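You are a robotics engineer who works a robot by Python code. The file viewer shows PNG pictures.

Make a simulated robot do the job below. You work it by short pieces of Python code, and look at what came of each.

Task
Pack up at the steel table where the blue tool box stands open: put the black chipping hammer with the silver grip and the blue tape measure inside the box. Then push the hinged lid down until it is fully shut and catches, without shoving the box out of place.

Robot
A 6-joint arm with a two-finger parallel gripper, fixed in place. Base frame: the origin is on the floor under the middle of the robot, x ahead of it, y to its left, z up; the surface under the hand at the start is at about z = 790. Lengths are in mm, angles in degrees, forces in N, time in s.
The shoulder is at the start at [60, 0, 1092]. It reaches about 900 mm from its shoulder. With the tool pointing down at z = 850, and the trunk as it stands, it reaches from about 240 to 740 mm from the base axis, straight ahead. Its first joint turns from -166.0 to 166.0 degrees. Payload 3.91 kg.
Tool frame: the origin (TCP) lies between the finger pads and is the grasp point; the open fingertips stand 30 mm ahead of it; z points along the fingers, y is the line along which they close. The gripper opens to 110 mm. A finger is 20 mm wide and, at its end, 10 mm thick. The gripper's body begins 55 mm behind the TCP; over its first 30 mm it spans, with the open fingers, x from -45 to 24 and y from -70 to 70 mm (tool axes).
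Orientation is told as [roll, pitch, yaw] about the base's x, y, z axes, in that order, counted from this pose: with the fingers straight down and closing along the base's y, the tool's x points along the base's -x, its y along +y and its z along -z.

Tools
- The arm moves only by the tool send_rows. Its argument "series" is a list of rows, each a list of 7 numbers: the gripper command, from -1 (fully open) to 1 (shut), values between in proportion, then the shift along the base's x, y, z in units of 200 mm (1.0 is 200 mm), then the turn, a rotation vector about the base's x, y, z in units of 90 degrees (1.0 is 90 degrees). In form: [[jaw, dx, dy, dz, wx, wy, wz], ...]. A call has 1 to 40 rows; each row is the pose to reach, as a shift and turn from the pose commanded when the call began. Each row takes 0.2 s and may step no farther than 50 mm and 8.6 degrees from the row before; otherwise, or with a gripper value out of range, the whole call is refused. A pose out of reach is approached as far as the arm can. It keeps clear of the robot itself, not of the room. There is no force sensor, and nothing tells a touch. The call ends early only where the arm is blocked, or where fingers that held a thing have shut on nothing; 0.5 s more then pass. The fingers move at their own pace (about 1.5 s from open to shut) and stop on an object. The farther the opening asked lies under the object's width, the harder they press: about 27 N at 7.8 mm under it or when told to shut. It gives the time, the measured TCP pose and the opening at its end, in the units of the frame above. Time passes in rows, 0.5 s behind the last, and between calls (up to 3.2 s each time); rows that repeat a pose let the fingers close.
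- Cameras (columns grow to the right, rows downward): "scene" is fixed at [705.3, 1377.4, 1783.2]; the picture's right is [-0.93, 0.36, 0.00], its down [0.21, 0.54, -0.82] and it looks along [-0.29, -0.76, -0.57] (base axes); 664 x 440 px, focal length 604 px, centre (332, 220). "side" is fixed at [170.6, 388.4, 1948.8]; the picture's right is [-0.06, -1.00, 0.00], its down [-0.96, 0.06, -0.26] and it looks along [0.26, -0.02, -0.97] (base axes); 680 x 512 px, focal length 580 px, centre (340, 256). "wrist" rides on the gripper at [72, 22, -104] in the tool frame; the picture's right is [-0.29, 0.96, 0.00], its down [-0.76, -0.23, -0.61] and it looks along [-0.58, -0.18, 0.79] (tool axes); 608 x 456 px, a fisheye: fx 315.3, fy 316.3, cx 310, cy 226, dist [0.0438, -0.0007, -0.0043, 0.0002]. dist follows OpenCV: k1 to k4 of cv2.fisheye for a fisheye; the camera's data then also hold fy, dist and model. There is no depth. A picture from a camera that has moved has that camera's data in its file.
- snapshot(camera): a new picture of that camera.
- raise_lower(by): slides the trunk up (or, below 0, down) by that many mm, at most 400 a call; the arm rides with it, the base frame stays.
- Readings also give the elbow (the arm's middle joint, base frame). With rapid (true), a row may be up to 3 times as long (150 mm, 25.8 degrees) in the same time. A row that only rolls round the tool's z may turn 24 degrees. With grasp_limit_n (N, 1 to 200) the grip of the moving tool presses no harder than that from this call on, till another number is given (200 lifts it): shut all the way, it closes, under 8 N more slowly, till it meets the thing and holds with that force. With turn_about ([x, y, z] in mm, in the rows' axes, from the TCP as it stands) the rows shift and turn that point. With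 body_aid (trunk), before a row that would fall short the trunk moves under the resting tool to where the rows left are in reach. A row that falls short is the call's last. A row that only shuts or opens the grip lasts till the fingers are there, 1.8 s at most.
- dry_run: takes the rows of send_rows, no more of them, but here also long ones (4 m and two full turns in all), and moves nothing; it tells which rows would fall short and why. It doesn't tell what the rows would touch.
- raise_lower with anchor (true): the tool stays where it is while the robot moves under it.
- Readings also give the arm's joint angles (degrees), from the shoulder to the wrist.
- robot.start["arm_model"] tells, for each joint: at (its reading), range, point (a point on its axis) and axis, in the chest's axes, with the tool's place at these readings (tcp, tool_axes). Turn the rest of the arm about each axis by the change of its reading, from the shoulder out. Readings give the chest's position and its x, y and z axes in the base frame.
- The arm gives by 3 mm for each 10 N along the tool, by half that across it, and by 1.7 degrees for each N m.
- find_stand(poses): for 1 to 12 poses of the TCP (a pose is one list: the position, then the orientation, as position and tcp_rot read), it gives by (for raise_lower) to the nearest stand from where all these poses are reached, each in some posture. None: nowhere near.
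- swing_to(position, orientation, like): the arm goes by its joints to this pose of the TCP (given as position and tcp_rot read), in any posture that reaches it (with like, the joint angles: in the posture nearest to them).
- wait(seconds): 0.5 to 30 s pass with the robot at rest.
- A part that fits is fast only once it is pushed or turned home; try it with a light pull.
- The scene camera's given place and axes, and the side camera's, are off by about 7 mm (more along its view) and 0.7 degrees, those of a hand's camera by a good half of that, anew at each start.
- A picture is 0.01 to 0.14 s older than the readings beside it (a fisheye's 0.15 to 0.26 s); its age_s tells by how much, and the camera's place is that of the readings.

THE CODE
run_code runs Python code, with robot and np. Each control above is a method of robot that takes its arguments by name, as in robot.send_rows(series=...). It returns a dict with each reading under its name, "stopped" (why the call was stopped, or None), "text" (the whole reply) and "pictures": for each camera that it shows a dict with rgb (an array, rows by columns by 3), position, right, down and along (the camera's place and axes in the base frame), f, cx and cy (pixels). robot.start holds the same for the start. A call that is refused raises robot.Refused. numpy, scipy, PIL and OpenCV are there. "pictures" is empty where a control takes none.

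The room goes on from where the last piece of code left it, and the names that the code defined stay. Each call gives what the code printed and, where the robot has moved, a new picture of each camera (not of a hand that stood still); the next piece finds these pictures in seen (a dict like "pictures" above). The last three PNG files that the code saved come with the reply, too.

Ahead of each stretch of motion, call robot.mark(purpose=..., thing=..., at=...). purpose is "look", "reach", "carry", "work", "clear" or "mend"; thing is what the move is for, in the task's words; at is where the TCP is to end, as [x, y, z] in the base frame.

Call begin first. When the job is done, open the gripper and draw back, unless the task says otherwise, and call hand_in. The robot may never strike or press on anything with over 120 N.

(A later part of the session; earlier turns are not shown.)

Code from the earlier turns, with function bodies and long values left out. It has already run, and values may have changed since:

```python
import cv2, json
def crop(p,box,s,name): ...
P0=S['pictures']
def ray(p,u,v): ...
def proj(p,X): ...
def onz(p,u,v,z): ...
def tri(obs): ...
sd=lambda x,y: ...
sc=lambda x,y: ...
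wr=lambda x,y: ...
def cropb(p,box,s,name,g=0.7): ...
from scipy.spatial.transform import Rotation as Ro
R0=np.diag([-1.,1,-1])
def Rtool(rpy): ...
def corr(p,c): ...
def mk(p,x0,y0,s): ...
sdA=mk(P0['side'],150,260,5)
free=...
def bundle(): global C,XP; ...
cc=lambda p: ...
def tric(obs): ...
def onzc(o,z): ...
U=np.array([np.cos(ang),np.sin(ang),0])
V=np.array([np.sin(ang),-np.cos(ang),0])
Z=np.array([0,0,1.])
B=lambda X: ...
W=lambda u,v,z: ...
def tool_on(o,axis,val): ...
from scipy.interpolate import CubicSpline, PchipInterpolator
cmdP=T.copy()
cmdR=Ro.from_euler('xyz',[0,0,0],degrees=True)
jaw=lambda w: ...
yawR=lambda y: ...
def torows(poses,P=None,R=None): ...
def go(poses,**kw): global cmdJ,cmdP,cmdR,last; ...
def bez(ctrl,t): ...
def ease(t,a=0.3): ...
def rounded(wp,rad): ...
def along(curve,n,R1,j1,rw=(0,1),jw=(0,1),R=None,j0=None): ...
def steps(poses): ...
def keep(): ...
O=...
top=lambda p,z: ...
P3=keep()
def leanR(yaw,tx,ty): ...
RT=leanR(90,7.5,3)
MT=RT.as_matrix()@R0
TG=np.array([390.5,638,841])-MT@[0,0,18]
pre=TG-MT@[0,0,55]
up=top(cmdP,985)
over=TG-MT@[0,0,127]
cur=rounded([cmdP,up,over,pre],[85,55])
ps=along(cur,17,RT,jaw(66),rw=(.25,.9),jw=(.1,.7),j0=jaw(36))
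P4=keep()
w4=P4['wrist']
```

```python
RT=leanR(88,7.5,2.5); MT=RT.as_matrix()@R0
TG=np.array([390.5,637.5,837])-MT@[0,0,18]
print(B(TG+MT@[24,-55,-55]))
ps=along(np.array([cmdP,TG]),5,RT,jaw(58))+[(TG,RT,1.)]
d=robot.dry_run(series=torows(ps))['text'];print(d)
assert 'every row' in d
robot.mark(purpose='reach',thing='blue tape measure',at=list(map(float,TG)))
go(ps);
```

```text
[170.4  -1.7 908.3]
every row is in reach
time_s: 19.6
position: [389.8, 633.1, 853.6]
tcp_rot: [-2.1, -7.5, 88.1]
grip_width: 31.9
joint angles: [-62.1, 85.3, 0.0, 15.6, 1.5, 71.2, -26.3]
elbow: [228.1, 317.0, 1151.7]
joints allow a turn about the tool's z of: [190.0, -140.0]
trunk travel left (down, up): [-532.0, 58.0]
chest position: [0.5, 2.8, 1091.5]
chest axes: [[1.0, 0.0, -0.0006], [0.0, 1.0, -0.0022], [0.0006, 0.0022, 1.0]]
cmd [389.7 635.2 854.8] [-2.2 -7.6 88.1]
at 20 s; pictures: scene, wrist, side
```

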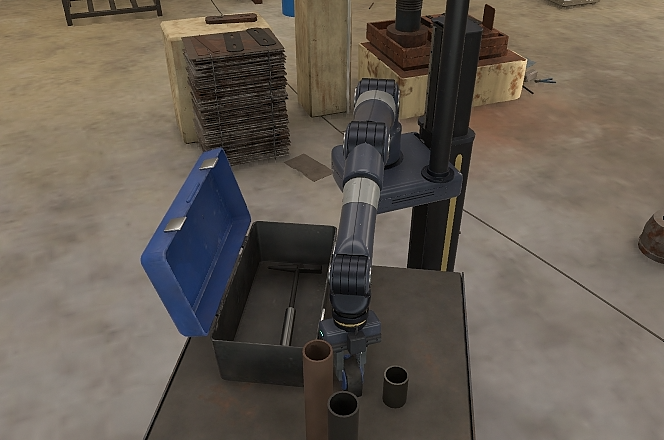

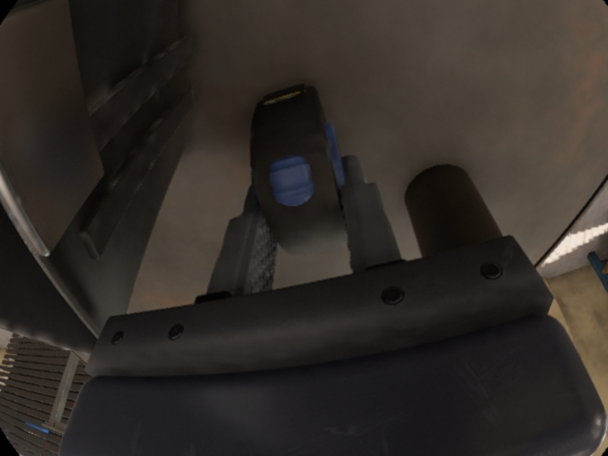

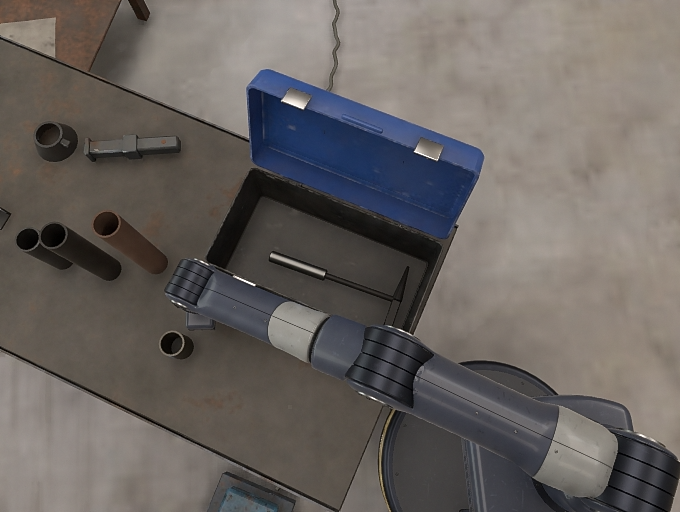

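```python
TP=W(115,136,857); RP=Ro.from_euler('xyz',[0,-7.5,65],degrees=True)
cur=rounded([cmdP,top(cmdP-20*U,1012),top(TP,1012),TP+[0,0,5]],[80,85])
ps=along(cur,17,RP,1.,rw=(.3,.75))+[(TP+[0,0,2],RP,1.),(TP,RP,1.)]; steps(ps)
for p,r,j in ps:
    M=r.as_matrix()@R0; Xl=MT.T@(np.array([406,600,791])-cmdP); print(B(p),B(p+M@Xl))
d=robot.dry_run(series=torows(ps))['text'];print(d)
assert 'every row' in d
robot.mark(purpose='carry',thing='blue tape measure',at=list(map(float,TP)))
go(ps);
```

```text
rows 19 max step 37.8276016719373 4.287783397340742
[175.8 -62.8 858.5] [151.9 -32.4 794.7]
[174.4 -62.8 869.5] [150.5 -32.4 805.7]
[172.1 -62.8 887.9] [148.1 -32.4 824.1]
[168.8 -62.8 913.7] [144.9 -32.4 849.9]
[164.4 -62.1 946.8] [140.5 -31.6 882.9]
[157.7 -51.2 981.9] [133.7 -20.7 918.1]
[ 149.   -23.5 1005.2] [123.    5.  941.2]
[ 140.6   12.6 1011.9] [112.5  38.5 947.8]
[ 132.9   49.6 1012. ] [102.8  73.  947.8]
[ 125.3   86.3 1007.6] [ 93.5 106.8 943.2]
[118.8 117.5 988.2] [ 85.4 135.2 923.8]
[115.6 133.3 954.5] [ 81.5 149.6 890.1]
[115.  136.  921.3] [ 80.9 152.3 856.9]
[115.  136.  895.4] [ 80.9 152.3 831. ]
[115.  136.  876.8] [ 80.9 152.3 812.4]
[115.  136.  865.7] [ 80.9 152.3 801.3]
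[115. 136. 862.] [ 80.9 152.3 797.6]
[115. 136. 859.] [ 80.9 152.3 794.6]
[115. 136. 857.] [ 80.9 152.3 792.6]
every row is in reach
time_s: 23.6
position: [539.5, 489.5, 858.1]
tcp_rot: [0.0, -7.5, 65.3]
grip_width: 31.9
joint angles: [-44.8, 77.7, 0.0, 31.1, 3.0, 64.1, -21.6]
elbow: [309.7, 245.9, 1196.5]
joints allow a turn about the tool's z of: [190.0, -150.0]
trunk travel left (down, up): [-532.0, 58.0]
chest position: [0.6, 1.6, 1090.9]
chest axes: [[1.0, 0.0, -0.0011], [0.0, 1.0, -0.0018], [0.0011, 0.0018, 1.0]]
cmd [539.1 490.3 857. ] [-0.  -7.5 65. ]
at 24 s; pictures: scene, wrist, side
```

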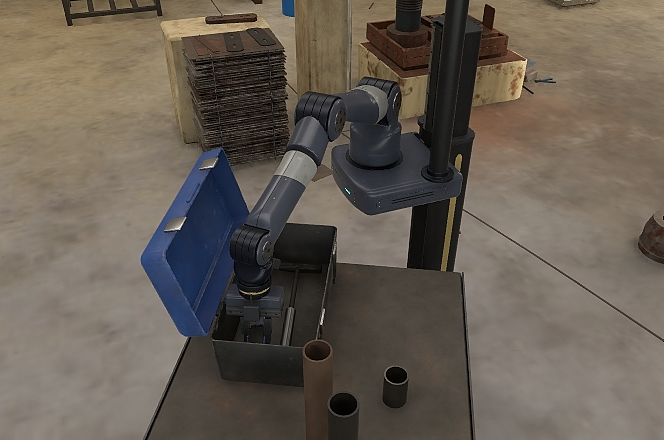

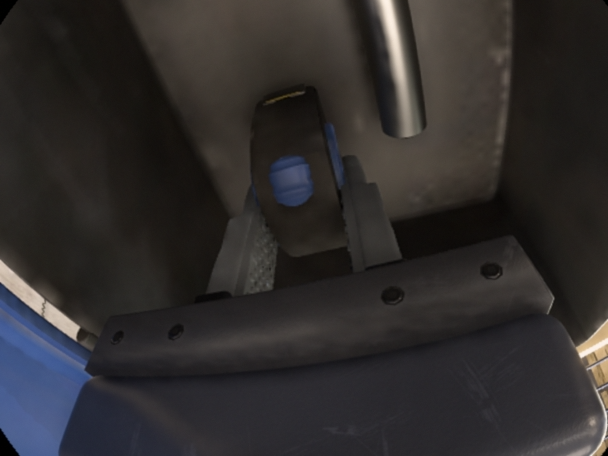

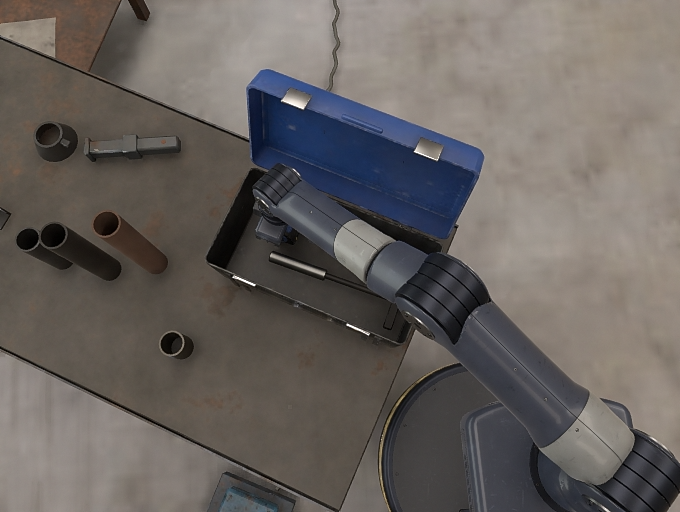

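```python
def onu(o,u):
    a,d=ray(cc(o[0]),o[1],o[2]); return B(a+d*(u-(a-O)@U)/(d@U))
sL=mk(P0['scene'],130,135,6); dL=mk(P0['side'],235,55,5)
for px in [(215,750),(335,968),(455,1185),(68,770),(185,982),(300,1190),(330,1205),(450,1207)]: print('left face',px,onu(sL(*px),199))
for px in [(565,95),(640,280),(722,480)]: print('right rim',px,onu(sL(*px),-199))
for k,o in {'hingeL':[sL(523,1081),dL(333,652)],'lL1':[sL(206,574),dL(273,165)],'lL2':[sL(302,569),dL(230,233)],'lL3':[sL(340,492),dL(345,274)],'lR1':[sL(417,204),dL(932,412)],'lR2':[sL(502,198),dL(893,485)],'lR3':[sL(529,138),dL(1013,530)]}.items():
    X,e=tric(o);print(k,B(X),e)
for px in [(1000,845),(700,745),(400,655)]: print('hinge',B(onzc(dL(*px),913)))
print('hingeR',B(onzc(sL(675,671),913)))
for px in [(700,258),(400,148)]: print('top edge',B(onzc(dL(*px),1100)))
for px in [(700,395),(480,313)]: print('rim edge',B(onzc(dL(*px),1118)))
```

```text
left face (215, 750) [ 199.   263.3 1108.2]
left face (335, 968) [ 199.   239.8 1024.5]
left face (455, 1185) [199.  214.  933.5]
left face (68, 770) [ 199.   310.  1096.5]
left face (185, 982) [ 199.   288.8 1013.8]
left face (300, 1190) [199.  266.1 925.4]
left face (330, 1205) [199.  257.  919.6]
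left face (450, 1207) [199.  216.9 923.2]
right rim (565, 95) [-199.   262.8 1105. ]
right rim (640, 280) [-199.   241.6 1023.5]
right rim (722, 480) [-199.   216.6  929.1]
hingeL [100.2 223.6 881.2] [1. 1.]
lL1 [ 131.2  286.7 1119.8] [0.7 0.7]
lL2 [ 131.9  256.1 1124.9] [0.1 0.1]
lL3 [  92.3  256.7 1125.6] [0. 0.]
lR1 [ -94.3  288.3 1117.5] [0.2 0.2]
lR2 [ -92.5  256.7 1123.3] [0.9 0.9]
lR3 [-131.9  256.8 1125. ] [0.4 0.4]
hinge [-168.8  238.8  913. ]
hinge [-50.5 231.6 913. ]
hinge [ 68.7 220.6 913. ]
hingeR [-93.4 212.9 913. ]
top edge [  -4.1  319.4 1100. ]
top edge [ 101.9  318.2 1100. ]
rim edge [ -25.3  265.4 1118. ]
rim edge [  49.6  264.6 1118. ]
at 24 s; pictures: none, as the robot has not moved
```

```python
HG=np.array([212.,913.]); H=52.; WL=80.
def lidpose(th,beta,sc_,u,w=WL,gap=0.):
    t,b=np.radians([th,beta]); es=np.array([-np.cos(t),np.sin(t)]); eh=np.array([np.sin(t),np.cos(t)])
    tz=np.array([np.sin(b),-np.cos(b)]); n=np.array([np.cos(b),np.sin(b)])
    F=HG+sc_*es+H*eh if 90-th-beta>=0 else HG+207*es+H*eh+(207-sc_)*tz
    p=F-30*tz-(w/2-gap)*n
    return (W(u,*p),Ro.from_rotvec(-b*U)*yawR(63),jaw(w))
p,r,j=lidpose(30,30,160,-45); print('tool z',(r.as_matrix()@R0)[:,2]@np.array([U,V,Z]).T)
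L0=lidpose(105.3,0,172,-45,gap=13); print(B(L0[0]))
cur=rounded([cmdP,W(103,136,965),W(-35,180,1187),top(L0[0],1187),L0[0]],[60,60,48])
ps=along(cur,18,L0[1],jaw(WL),rw=(.4,.8),jw=(.2,.6),j0=jaw(56)); steps(ps)
fut=[lidpose(90,0,172,-45),lidpose(70,8,168,-45),lidpose(50,20,164,-45),lidpose(30,32,158,-45),lidpose(10,45,152,-45),(W(0,30,1040),yawR(63),1),(W(0,30,990),yawR(63),1)]
d=robot.dry_run(series=torows(ps+fut))['text'];print(d)
assert 'every row' in d
robot.mark(purpose='clear',thing='blue tape measure',at=list(map(float,cmdP)))
go([(cmdP,cmdR,jaw(56))])
robot.mark(purpose='reach',thing='hinged lid',at=list(map(float,L0[0])))
go(ps);
```

```text
tool z [ 0.   0.5 -0.9]
[ -45.   289.8 1093.9]
rows 18 max step 42.81026815746663 1.5400236729831012
every row is in reach
time_s: 24.6
position: [539.1, 490.0, 858.0]
tcp_rot: [0.0, -7.4, 64.9]
grip_width: 55.9
joint angles: [-44.8, 77.8, 0.0, 30.9, 2.9, 64.3, -21.0]
elbow: [306.9, 247.3, 1196.0]
joints allow a turn about the tool's z of: [190.0, -150.0]
trunk travel left (down, up): [-532.0, 58.0]
chest position: [0.4, 1.5, 1091.0]
chest axes: [[1.0, 0.0, -0.0009], [0.0, 1.0, -0.0017], [0.0009, 0.0017, 1.0]]
cmd [539.1 490.3 857. ] [-0.  -7.5 65. ]
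time_s: 28.5
position: [604.7, 277.4, 1094.6]
tcp_rot: [0.1, 0.0, 63.1]
grip_width: 78.4
joint angles: [-26.9, 53.4, 0.0, 37.1, 0.1, 89.5, -36.3]
elbow: [305.4, 122.9, 1329.2]
joints allow a turn about the tool's z of: [200.0, -130.0]
trunk travel left (down, up): [-532.0, 58.0]
chest position: [0.5, 2.0, 1092.1]
chest axes: [[1.0, 0.0, -0.0011], [0.0, 1.0, -0.0011], [0.0011, 0.0011, 1.0]]
cmd [ 603.4  277.9 1093.9] [ 0.  0. 63.]
at 29 s; pictures: scene, wrist, side
```

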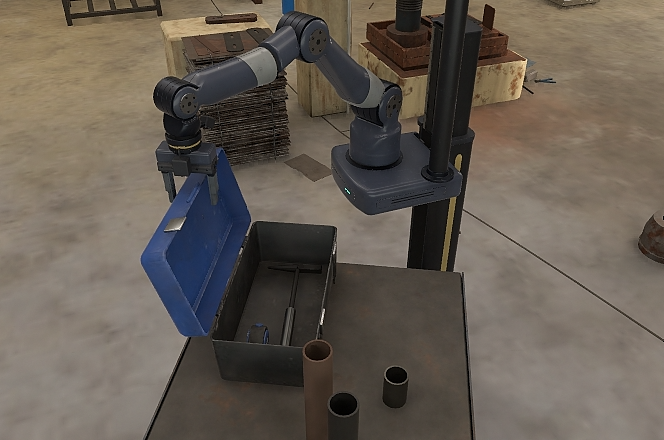

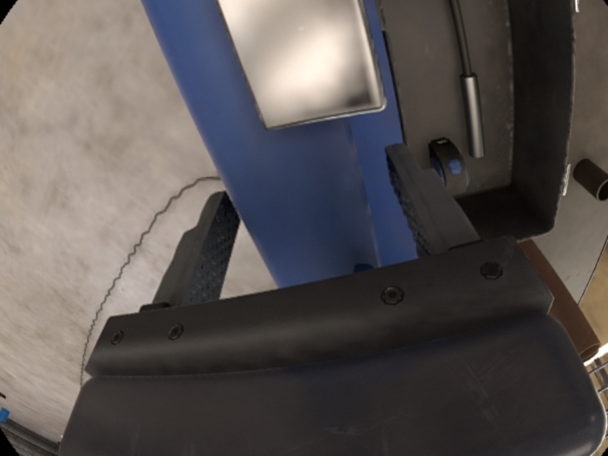

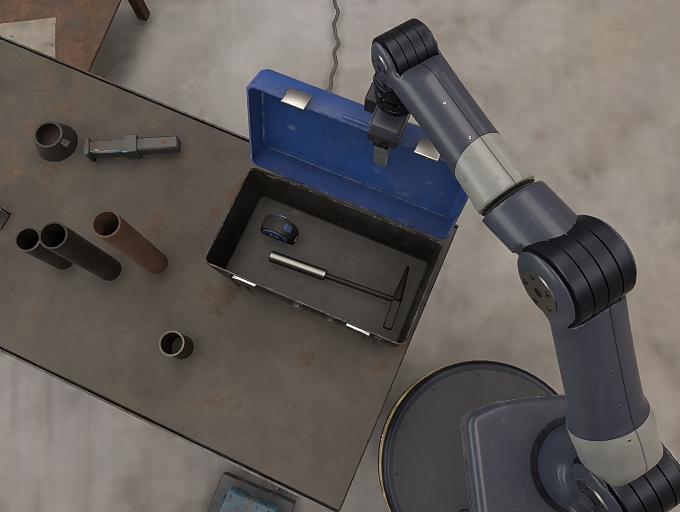

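```python
P5=keep()
fb=PchipInterpolator([8,30,50,70,90,110],[47,34,22,11,3,0]); fs=lambda th:np.interp(th,[8,50,90,110],[156,165,172,172])
ps=[]
n=13
for i in range(1,n+1):
    e=ease(i/n,.25); th=109+(50-109)*e
    ps.append(lidpose(min(th,105.3),float(fb(th)),fs(th),-45,gap=max(0,th-105.3)/3.7*13))
steps(ps)
for p in ps: print(B(p[0]))
d=robot.dry_run(series=torows(ps))['text'];print(d)
assert 'every row' in d
robot.mark(purpose='work',thing='hinged lid',at=list(map(float,ps[-1][0])))
go(ps);
```

```text
rows 13 max step 22.075016192709196 3.3310302485519565
[ -45.   286.5 1093.9]
[ -45.   276.7 1093.8]
[ -45.   261.3 1101.2]
[ -45.   240.7 1108.7]
[ -45.   219.2 1113.7]
[ -45.   198.7 1115.1]
[ -45.   179.1 1114.3]
[ -45.   159.6 1111.2]
[ -45.   140.4 1106.1]
[ -45.   121.9 1098.9]
[ -45.   108.1 1092. ]
[ -45.   100.1 1087.3]
[ -45.    97.4 1085.7]
every row is in reach
time_s: 32.0
position: [431.1, 363.7, 1086.3]
tcp_rot: [-21.9, 0.1, 63.0]
grip_width: 78.5
joint angles: [-52.7, 35.6, 0.0, 71.7, -23.0, 70.1, -2.9]
elbow: [173.7, 148.1, 1406.7]
joints allow a turn about the tool's z of: [170.0, -170.0]
trunk travel left (down, up): [-532.0, 58.0]
chest position: [-0.5, 1.9, 1091.6]
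chest axes: [[1.0, 0.0001, -0.0002], [-0.0001, 1.0, -0.0014], [0.0002, 0.0014, 1.0]]
cmd [ 432.1  365.2 1085.7] [-22.   0.  63.]
at 32 s; pictures: scene, wrist, side
```

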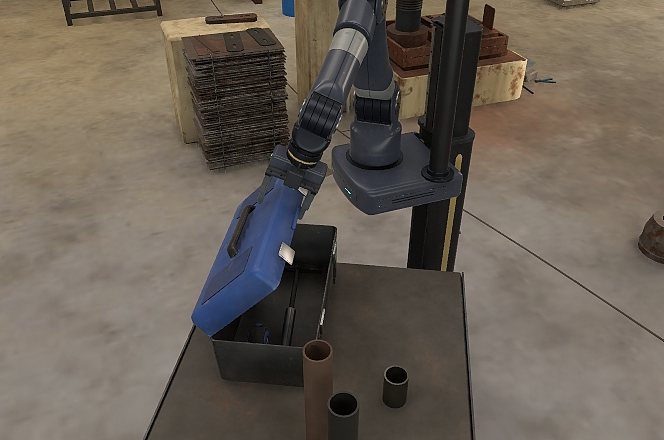

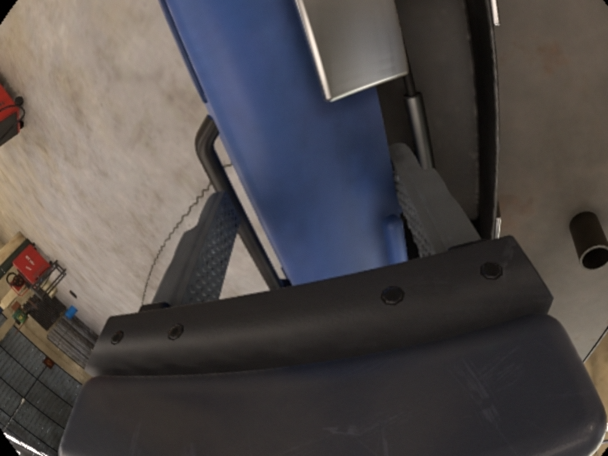

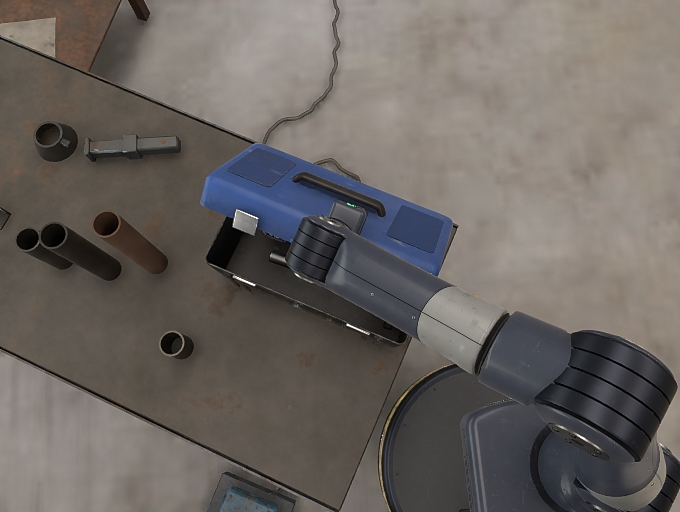

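```python
P6=keep()
cropb(P6['scene'],(180,130,350,390),5,'a.png')
cropb(P6['side'],(190,130,470,360),5,'b.png')
```

```text
at 32 s; pictures: a.png, b.png
```

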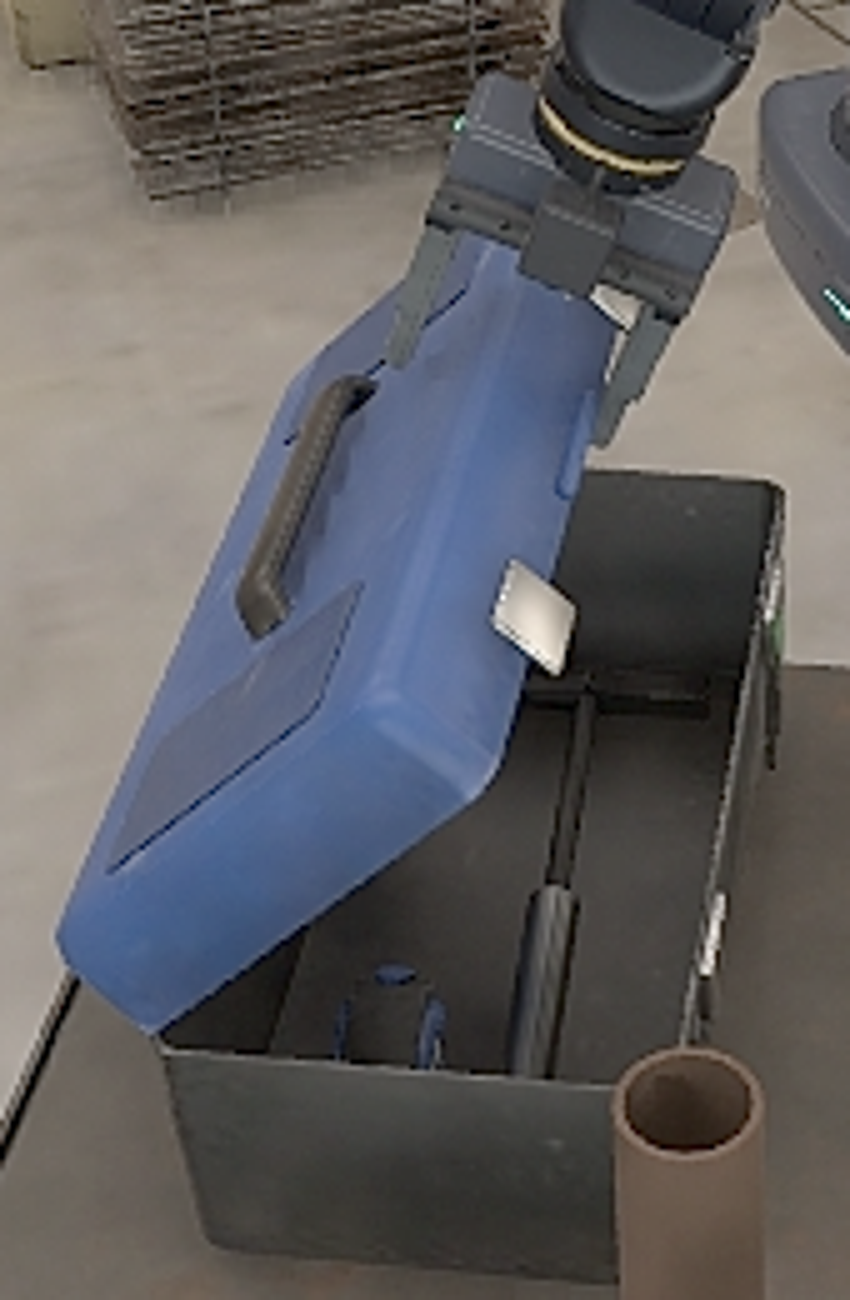

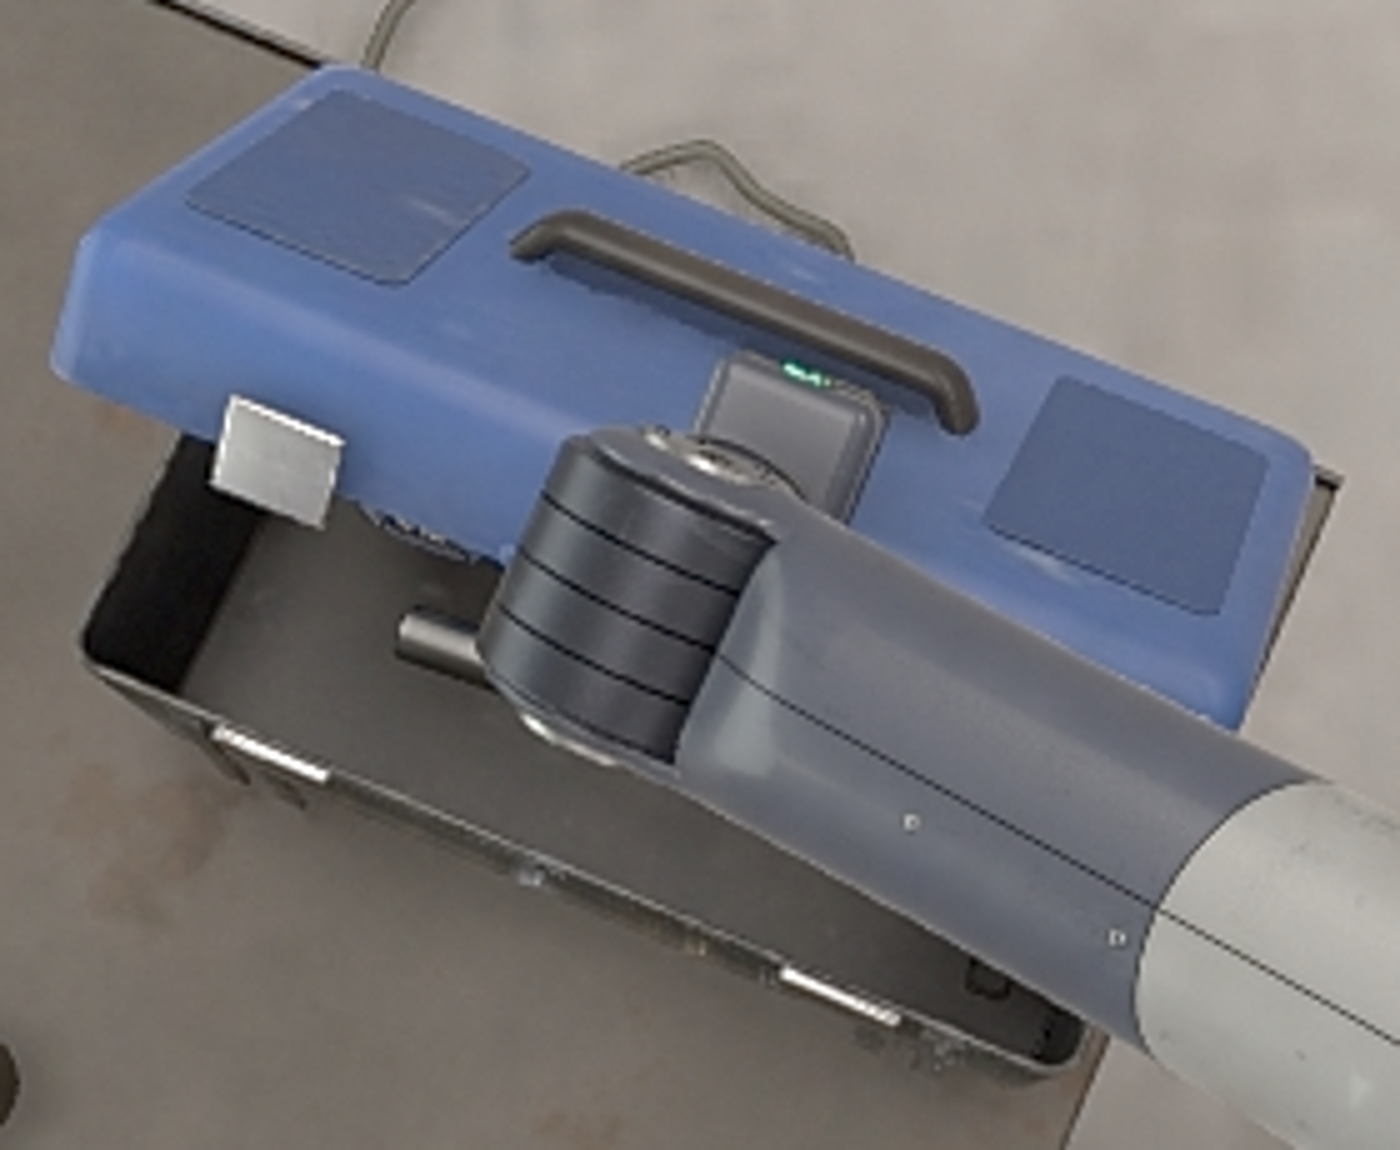

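```python
s6=mk(P6['scene'],180,130,5); d6=mk(P6['side'],190,130,5)
Q={}
for k,o in {'lL1':[s6(491,622),d6(233,396)],'lL2':[s6(560,678),d6(211,485)],'lL3':[s6(579,612),d6(322,529)],'lL4':[s6(511,560),d6(346,438)],
 'pad_fl':[s6(318,710),d6(185,203)],'pad_fr':[s6(362,583),d6(400,287)],'pad_bl':[s6(106,873),d6(335,88)],'hfootL':[s6(268,628),d6(522,251)],'hfootR':[s6(362,392),d6(960,420)],'htopL':[s6(250,585),d6(572,220)],'latchL':[s6(712,935),d6(270,753)]}.items():
    X,e=tric(o);Q[k]=B(X);print(k,Q[k],e)
a=onu(s6(165,1027),199);b=onu(s6(470,803),199);print(a,b); th=np.degrees(np.arctan2(b[2]-a[2],a[1]-b[1]));print('angle',th)
def tolid(p,th):
    t=np.radians(th);d=np.array(p[-2:])-HG;return np.array([d@[-np.cos(t),np.sin(t)],d@[np.sin(t),np.cos(t)]])
for k in Q: print(k,tolid(Q[k],th))
print('open latch',tolid([286.7,1119.8],105.3),tolid([256.4,1125.2],105.3))
M=Rtool(last['tcp_rot']);Tn=np.array(last['position'])
for y in (39.2,49.2,-39.2): print(y,B(Tn+M@[0,y,30]),tolid(B(Tn+M@[0,y,30]),th))
```

```text
lL1 [ 131.7   77.3 1082.4] [0.4 0.4]
lL2 [ 132.6   52.8 1058.7] [0.1 0.1]
lL3 [  93.2   52.7 1058.9] [0.6 0.6]
lL4 [  92.9   77.8 1081.7] [0.6 0.6]
pad_fl [ 177.6  132.6 1074.2] [0.1 0.1]
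pad_fr [ 101.4  133.7 1072.5] [0.3 0.3]
pad_bl [179.6 221.5 987.3] [0. 0.]
hfootL [  81.1  177.5 1029.7] [1.7 1.7]
hfootR [ -79.   176.3 1033.7] [0.1 0.1]
htopL [  67.4  188.8 1040.3] [0. 0.]
latchL [113.4   0.5 912.8] [0.1 0.1]
[199.  200.7 927. ] [ 199.    74.4 1054.5]
angle 45.258122874275976
lL1 [215.2  23.6]
lL2 [215.5 -10.5]
lL3 [215.8 -10.5]
lL4 [214.3  23.4]
pad_fl [170.4  57.1]
pad_fr [168.4  56.7]
pad_bl [46.1 59. ]
hfootL [107.2  57.6]
hfootR [110.8  59.6]
htopL [106.8  73.1]
latchL [ 148.8 -150.3]
open latch [219.2  17.5] [216.4 -13.2]
39.2 [ -46.9   72.1 1043.8] [191.4  -7.3]
49.2 [ -46.9   62.8 1040.1] [195.3 -16.5]
-39.2 [ -46.8  144.8 1073.1] [161.  65.]
at 32 s; pictures: none, as the robot has not moved
```

```python
HG=np.array([213.5,916.5])
def axes(beta):
    b=np.radians(beta); return np.array([np.sin(b),-np.cos(b)]),np.array([np.cos(b),np.sin(b)])
def poseE(E,beta,w,u):
    tz,n=axes(beta); p=np.array(E)-30*tz+w/2*n
    return (W(u,*p),Ro.from_rotvec(-np.radians(beta)*U)*yawR(63),jaw(w))
tz,n_=axes(22); E0=B(cmdP)[1:]+30*tz-40*n_; r0=np.linalg.norm(E0-HG); a0=np.arctan2(E0[1]-HG[1],HG[0]-E0[0]); print(E0,r0,np.degrees(a0))
ps=[];N=12
for i in range(1,N):
    e=ease(i/N,.3); a=a0+(np.radians(3.3)-a0)*e; r=r0+(193-r0)*e
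    ps.append(poseE(HG+r*np.array([-np.cos(a),np.sin(a)]),22+33*e,80+10*min(1,e*1.5),-45))
for E in [(17,927),(10,926.5),(2,926.5),(-7,926.5),(-15,928)]: ps.append(poseE(E,55,90,-45))
steps(ps)
for p,r,j in ps:
    M=r.as_matrix()@R0; w=(1-j)*55
    E=B(p+M@[0,w/2,30]); 
    k=np.array([B(p+M@[0,w/2,z])[1:] for z in np.linspace(30,-30,121)]); c=k[np.argmin(abs(np.linalg.norm(k-HG,axis=1)-211))]
    th=np.degrees(np.arctan2(c[1]-HG[1]+2,HG[0]-c[0]))
    print(E[1:],'outer',B(p+M@[0,w/2+10,30])[1:],'lid %.1f'%th,'upper tip in lid frame',tolid(B(p+M@[0,-w/2,30]),th))
d=robot.dry_run(series=torows(ps))['text'];print(d)
assert 'every row' in d
robot.mark(purpose='work',thing='hinged lid',at=list(map(float,ps[-1][0])))
go(ps);
```

```text
[  71.6 1042.9] 190.0025872594158 41.68314941865794
rows 16 max step 15.73140842115085 3.9285714285714346
[  70.2 1041.3] outer [  60.9 1037.5] lid 44.2 upper tip in lid frame [158.1  63.2]
[  66.  1036.6] outer [  56.9 1032.5] lid 42.4 upper tip in lid frame [157.7  63.7]
[  59.4 1028.4] outer [  50.5 1023.8] lid 39.2 upper tip in lid frame [156.9  64.4]
[  51.1 1016.6] outer [  42.5 1011.5] lid 34.9 upper tip in lid frame [155.8  65.5]
[  43.3 1003.5] outer [ 35.  997.8] lid 30.4 upper tip in lid frame [154.6  66.5]
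[ 36.6 989.8] outer [ 28.7 983.5] lid 25.9 upper tip in lid frame [153.3  67.6]
[ 31.  975.5] outer [ 23.6 968.8] lid 21.3 upper tip in lid frame [152.   68.7]
[ 26.5 960.9] outer [ 19.6 953.7] lid 16.8 upper tip in lid frame [151.2  68.7]
[ 23.3 946.7] outer [ 16.9 939. ] lid 12.5 upper tip in lid frame [150.7  68.2]
[ 21.7 936.1] outer [ 15.7 928.1] lid 9.3 upper tip in lid frame [150.4  67.8]
[ 21.  929.7] outer [ 15.2 921.6] lid 7.5 upper tip in lid frame [150.2  67.5]
[ 17. 927.] outer [ 11.3 918.8] lid 6.0 upper tip in lid frame [152.9  68.7]
[ 10.  926.5] outer [  4.3 918.3] lid 4.6 upper tip in lid frame [158.1  71.3]
[  2.  926.5] outer [ -3.7 918.3] lid 3.2 upper tip in lid frame [164.4  74.5]
[ -7.  926.5] outer [-12.7 918.3] lid 3.1 upper tip in lid frame [173.2  74.4]
[-15. 928.] outer [-20.7 919.8] lid 3.4 upper tip in lid frame [181.6  74.6]
every row is in reach
time_s: 35.6
position: [333.0, 415.0, 981.0]
tcp_rot: [-55.0, 0.1, 62.9]
grip_width: 91.4
joint angles: [-75.8, 51.9, 0.0, 78.3, -55.1, 76.6, 40.1]
elbow: [125.9, 259.1, 1338.3]
joints allow a turn about the tool's z of: [130.0, -210.0]
trunk travel left (down, up): [-532.0, 58.0]
chest position: [-0.7, 2.3, 1091.6]
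chest axes: [[1.0, 0.0, -0.0001], [0.0, 1.0, -0.0017], [0.0001, 0.0017, 1.0]]
cmd [333.  415.7 982.1] [-55.   0.  63.]
at 36 s; pictures: scene, wrist, side
```

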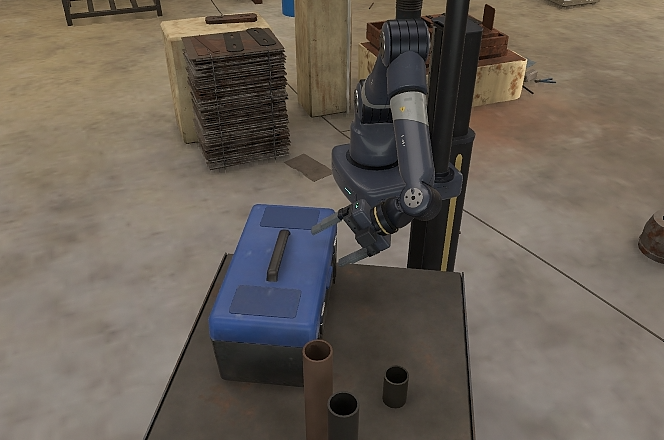

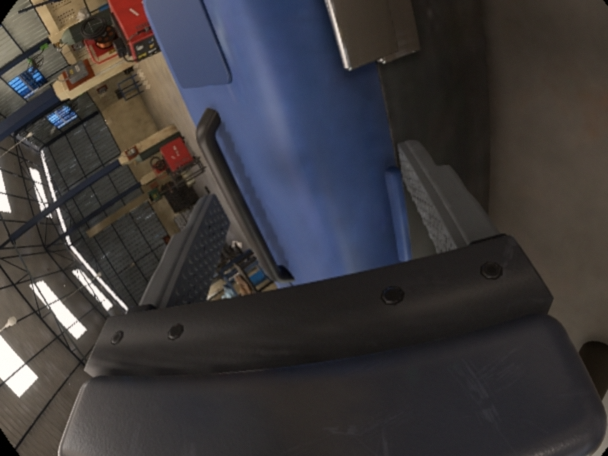

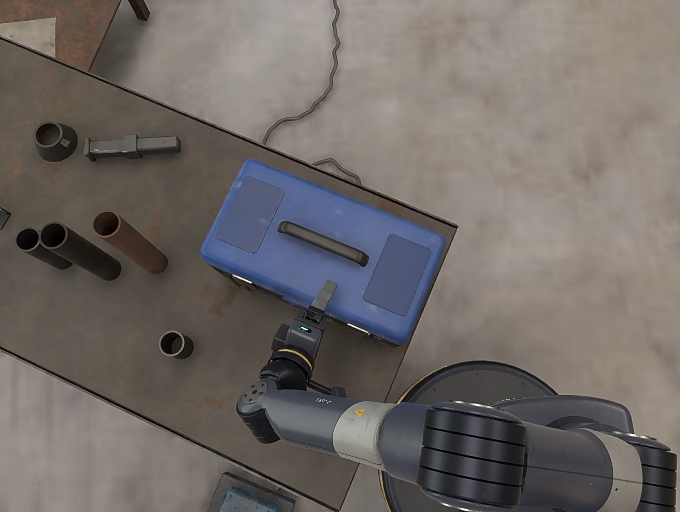

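```python
P7=keep()
cropb(P7['scene'],(195,190,365,390),6,'a.png')
cropb(P7['side'],(190,140,470,360),5,'b.png')
cropb(P7['wrist'],(290,0,470,200),6,'c.png',0.55)
```

```text
at 36 s; pictures: a.png, b.png, c.png
```

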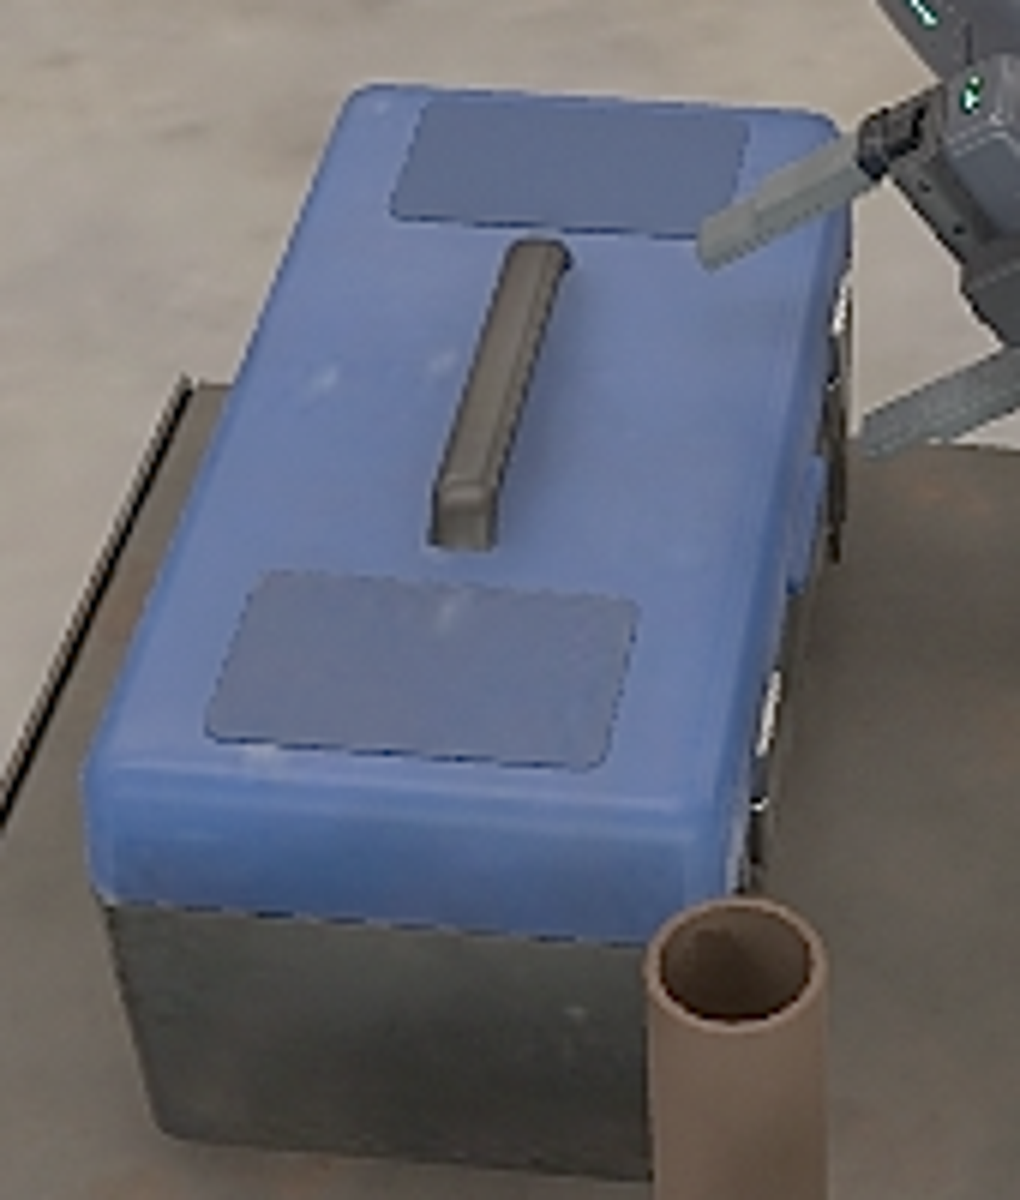

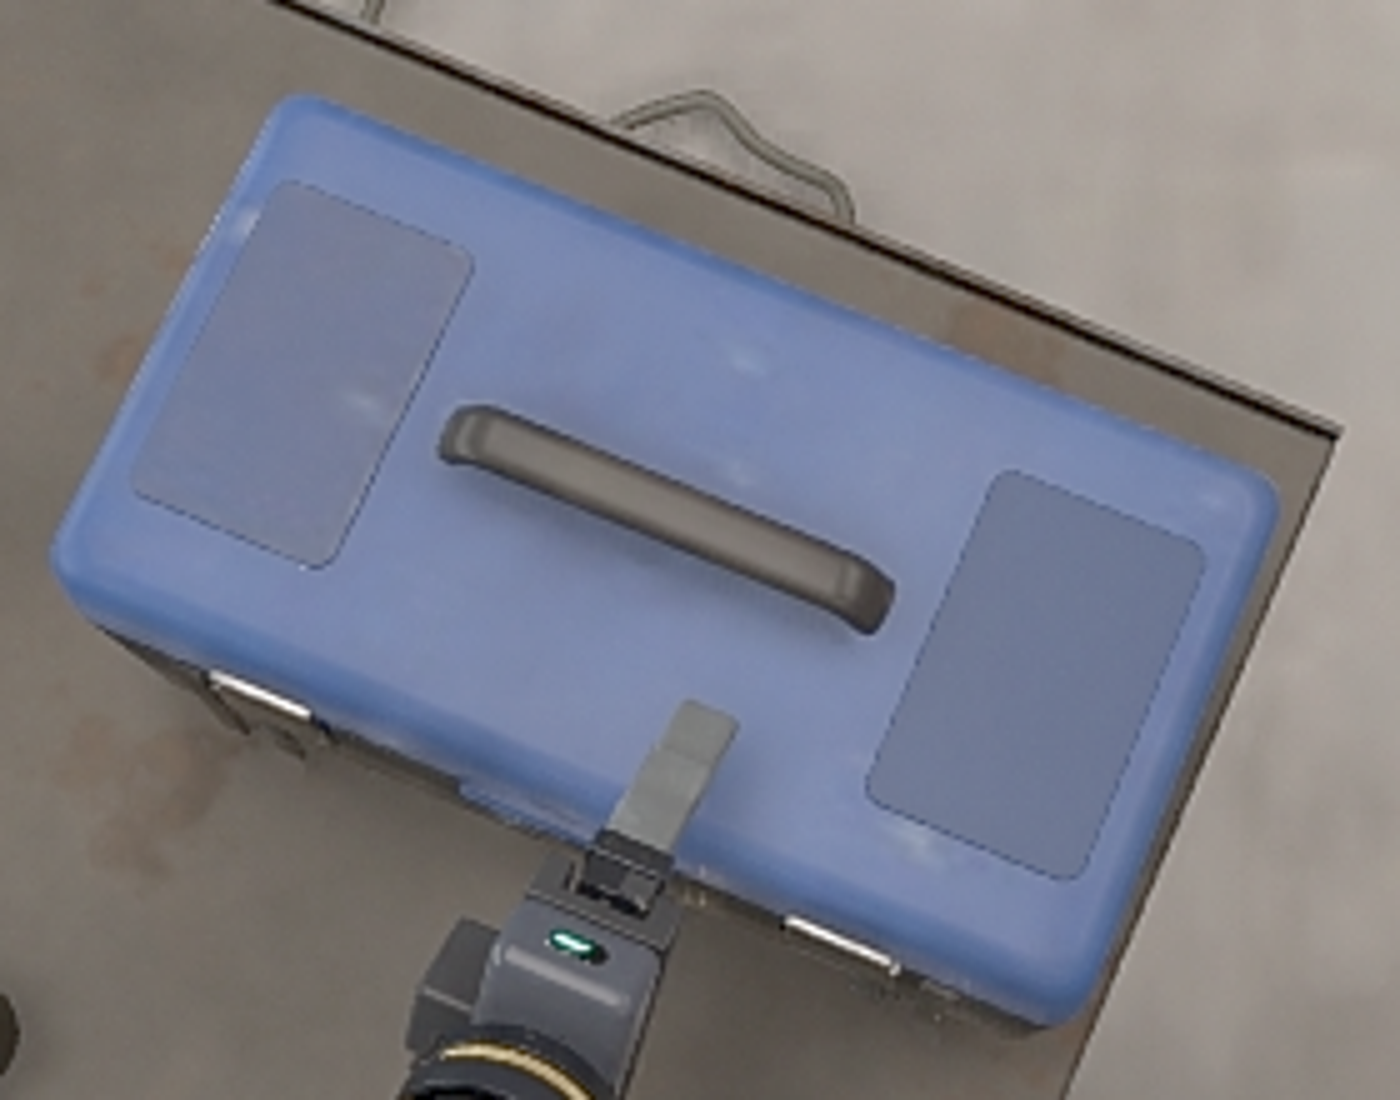

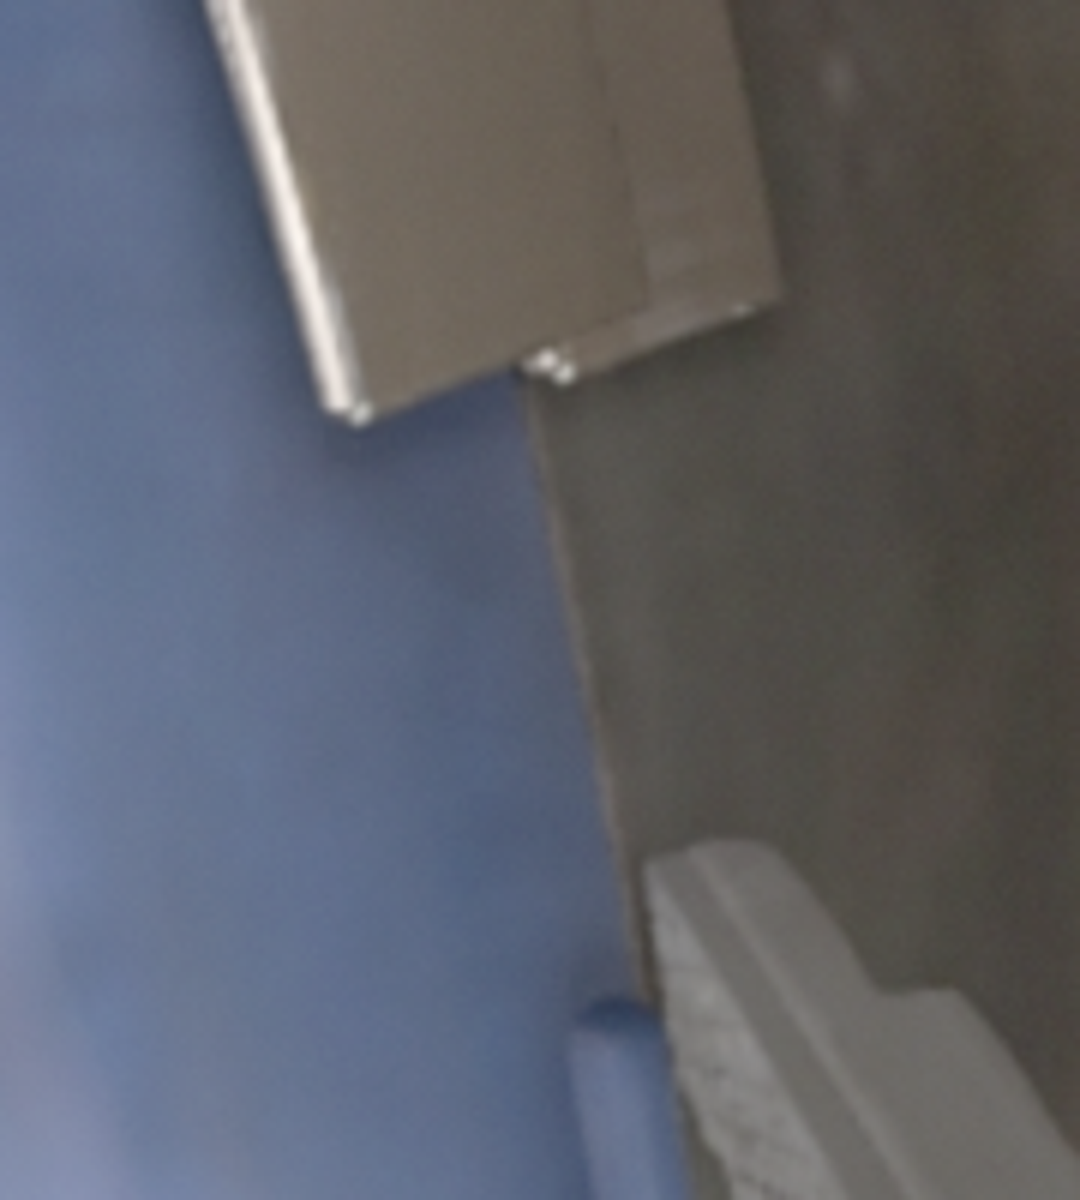

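```python
s7=mk(P7['scene'],195,190,6); d7=mk(P7['side'],190,140,5); w7=mk(P7['wrist'],290,0,6)
for k,o in {'Lfl':[s7(600,768),d7(133,490)],'Lfr':[s7(636,602),d7(325,568)],'Lbl':[s7(206,735),d7(285,181)],'Lbr':[s7(266,569),d7(472,255)],
 'Rbl':[s7(391,215),d7(1001,470)],'Rfr':[s7(748,121),d7(1076,879)],'spot':[s7(323,378),d7(742,359)],'spot2':[s7(442,364),d7(738,474)],'finger':[s7(703,250),d7(714,708)]}.items():
    X,e=tric(o);print(k,B(X),e)
M=Rtool(last['tcp_rot']);Tn=np.array(last['position']);print('finger model',B(Tn+M@[0,-53,29]))
def onv(o,v):
    a,d=ray(cc(o[0]),o[1],o[2]); return B(a+d*(v-(a-O)@V)/(d@V))
for px,v in [((565,600),2.5),((578,600),2.5),((358,415),-3),((650,305),-3),((565,378),-3),((780,298),-3)]: print(px,onv(w7(*px),v))
```

```text
Lfl [177.3  43.5 968.6] [0.1 0.1]
Lfr [102.2  43.7 970.6] [0. 0.]
Lbl [177.9 169.6 970.4] [0.1 0.1]
Lbr [102.6 168.4 973.9] [0.6 0.6]
Rbl [-101.7  169.   970.9] [0.3 0.3]
Rfr [-179.1   43.6  970.1] [1.2 1.2]
spot [ -1.5 171.9 971.4] [0.4 0.4]
spot2 [-16.8 132.3 969.1] [0.1 0.1]
finger [ -46.4   42.6 1005.6] [1.5 1.5]
finger model [ -45.7   40.7 1007.8]
(565, 600) [-69.3   2.5 912.5]
(578, 600) [-68.8   2.5 911. ]
(358, 415) [-91.9  -3.  934. ]
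(650, 305) [-91.8  -3.  901.3]
(565, 378) [-88.6  -3.  912.7]
(780, 298) [-88.5  -3.  884.3]
at 36 s; pictures: none, as the robot has not moved
```

```python
ctrl=[(-45,-15,928),(-45,-22,1005),(-10,30,1025),(0,32,977)]
ps=[];N=10
for i in range(1,N+1):
    t=i/N; e=(t*t/.4 if t<.2 else t-.1)/.9
    u,v,z=bez(ctrl,e); ps.append(poseE((v,z),55*(1-ease(t,.25)),90*max(0,1-t/.75),u))
for z in (971,966,961,958): ps.append(poseE((32,z),0,0,0))
steps(ps)
for p,r,j in ps:
    M=r.as_matrix()@R0; w=(1-j)*55; wl=min(90,w+35)
    print(B(p+M@[0,w/2,30]),B(p+M@[0,wl/2,30]),B(p+M@[0,wl/2+10,30]),B(p+M@[0,-wl/2,30]))
d=robot.dry_run(series=torows(ps))['text'];print(d)
assert 'every row' in d
robot.mark(purpose='work',thing='hinged lid',at=list(map(float,ps[-1][0])))
go(ps);
```

```text
rows 14 max step 15.914082922366001 7.333333333333351
[-44.9 -15.4 934.3] [-44.9 -19.  929.5] [-44.9 -25.  921.4] [ -44.9   34.5 1001.8]
[-43.8 -15.3 951.5] [-43.8 -23.1 942.5] [-43.8 -29.7 934.9] [ -43.8   35.7 1010.5]
[-40.5 -12.1 970.8] [-40.5 -25.1 959. ] [-40.5 -32.5 952.3] [ -40.5   40.9 1018.8]
[-35.6  -6.4 985.6] [-35.6 -20.7 975.6] [-35.6 -28.9 969.9] [ -35.6   42.5 1019.6]
[-29.5   1.1 995.9] [-29.5 -14.5 987.8] [-29.5 -23.3 983.2] [ -29.5   43.2 1017.9]
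[ -22.9    9.3 1001.7] [-22.9  -7.2 995.6] [-22.9 -16.5 992.2] [ -22.9   42.6 1013.9]
[ -16.1   17.4 1002.7] [-16.1   0.3 998.9] [-16.1  -9.4 996.6] [ -16.1   40.3 1008. ]
[ -9.7  24.5 999. ] [ -9.7   7.  997.3] [ -9.7  -2.9 996.2] [  -9.7   41.9 1000.8]
[ -4.2  29.6 990.5] [ -4.2  12.1 990. ] [ -4.2   2.1 989.8] [ -4.2  47.1 990.9]
[  0.  32. 977.] [ -0.   14.5 977. ] [ -0.    4.5 977. ] [  0.   49.5 977. ]
[  0.  32. 971.] [ -0.   14.5 971. ] [ -0.    4.5 971. ] [  0.   49.5 971. ]
[  0.  32. 966.] [ -0.   14.5 966. ] [ -0.    4.5 966. ] [  0.   49.5 966. ]
[  0.  32. 961.] [ -0.   14.5 961. ] [ -0.    4.5 961. ] [  0.   49.5 961. ]
[  0.  32. 958.] [ -0.   14.5 958. ] [ -0.    4.5 958. ] [  0.   49.5 958. ]
every row is in reach
time_s: 38.6
position: [394.6, 434.8, 1000.0]
tcp_rot: [0.1, -0.2, 63.0]
grip_width: 0.2
joint angles: [-52.3, 47.5, 0.0, 64.9, 0.1, 67.3, -10.8]
elbow: [211.7, 196.1, 1359.7]
joints allow a turn about the tool's z of: [180.0, -160.0]
trunk travel left (down, up): [-532.0, 58.0]
chest position: [-0.1, 0.2, 1092.6]
chest axes: [[1.0, 0.0, 0.0004], [0.0, 1.0, -0.0005], [-0.0004, 0.0005, 1.0]]
cmd [394.2 435.  988. ] [ 0.  0. 63.]
at 39 s; pictures: scene, wrist, side
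```

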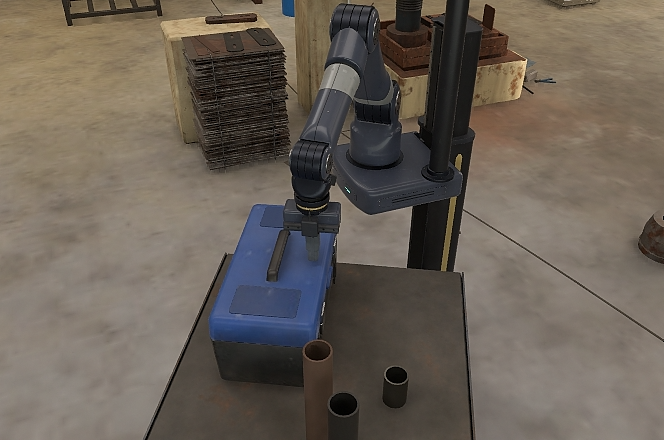

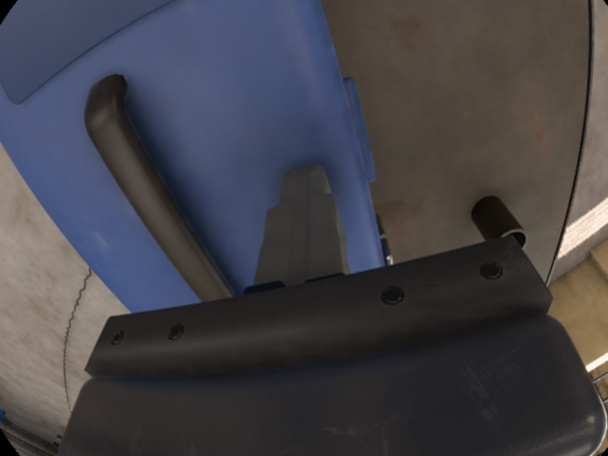

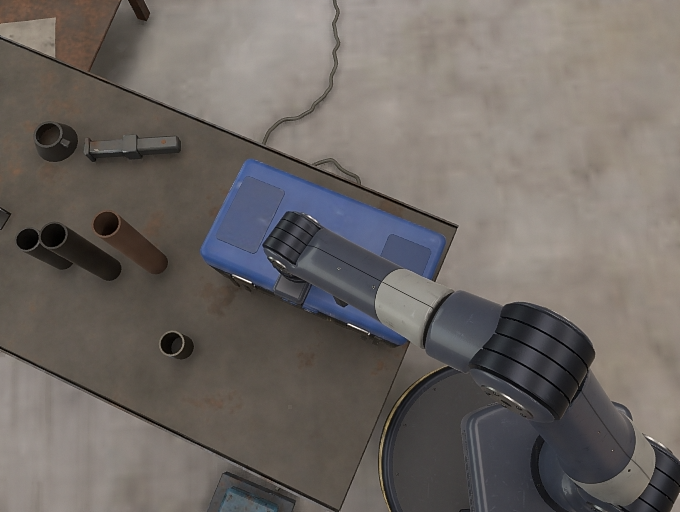

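```python
P8=keep()
def shift(pa,pb,box):
    x0,y0,x1,y1=box
    f=lambda p:cv2.GaussianBlur(p['rgb'][y0:y1,x0:x1,2].astype(np.float32),(0,0),0.8)
    Wm=np.eye(2,3,dtype=np.float32)
    c,Wm=cv2.findTransformECC(f(pa),f(pb),Wm,cv2.MOTION_TRANSLATION,(3,200,1e-6),None,1)
    return round(float(c),3),np.round(Wm[:,2].astype(float),2).tolist()
print('lid front',shift(P7['scene'],P8['scene'],(275,283,312,335)))
print('lid back',shift(P7['scene'],P8['scene'],(203,280,245,335)))
print('box base',shift(P0['scene'],P8['scene'],(208,355,298,395)))
for k,b in {'pipes':(5,200,130,290),'small':(150,322,200,368),'clamp':(25,115,190,170)}.items(): print(k,shift(P0['side'],P8['side'],b))
cropb(P7['scene'],(200,290,345,390),8,'a.png',.55)
cropb(P8['scene'],(200,290,345,390),8,'b.png',.55)
cropb(P0['scene'],(200,290,345,390),8,'c.png',.55)
```

```text
lid front (0.956, [0.1, 0.19])
lid back (0.999, [0.01, -0.04])
box base (0.96, [0.58, 0.23])
pipes (1.0, [0.0, 0.02])
small (0.997, [-0.0, 0.03])
clamp (0.999, [0.0, -0.03])
at 39 s; pictures: a.png, b.png, c.png
```

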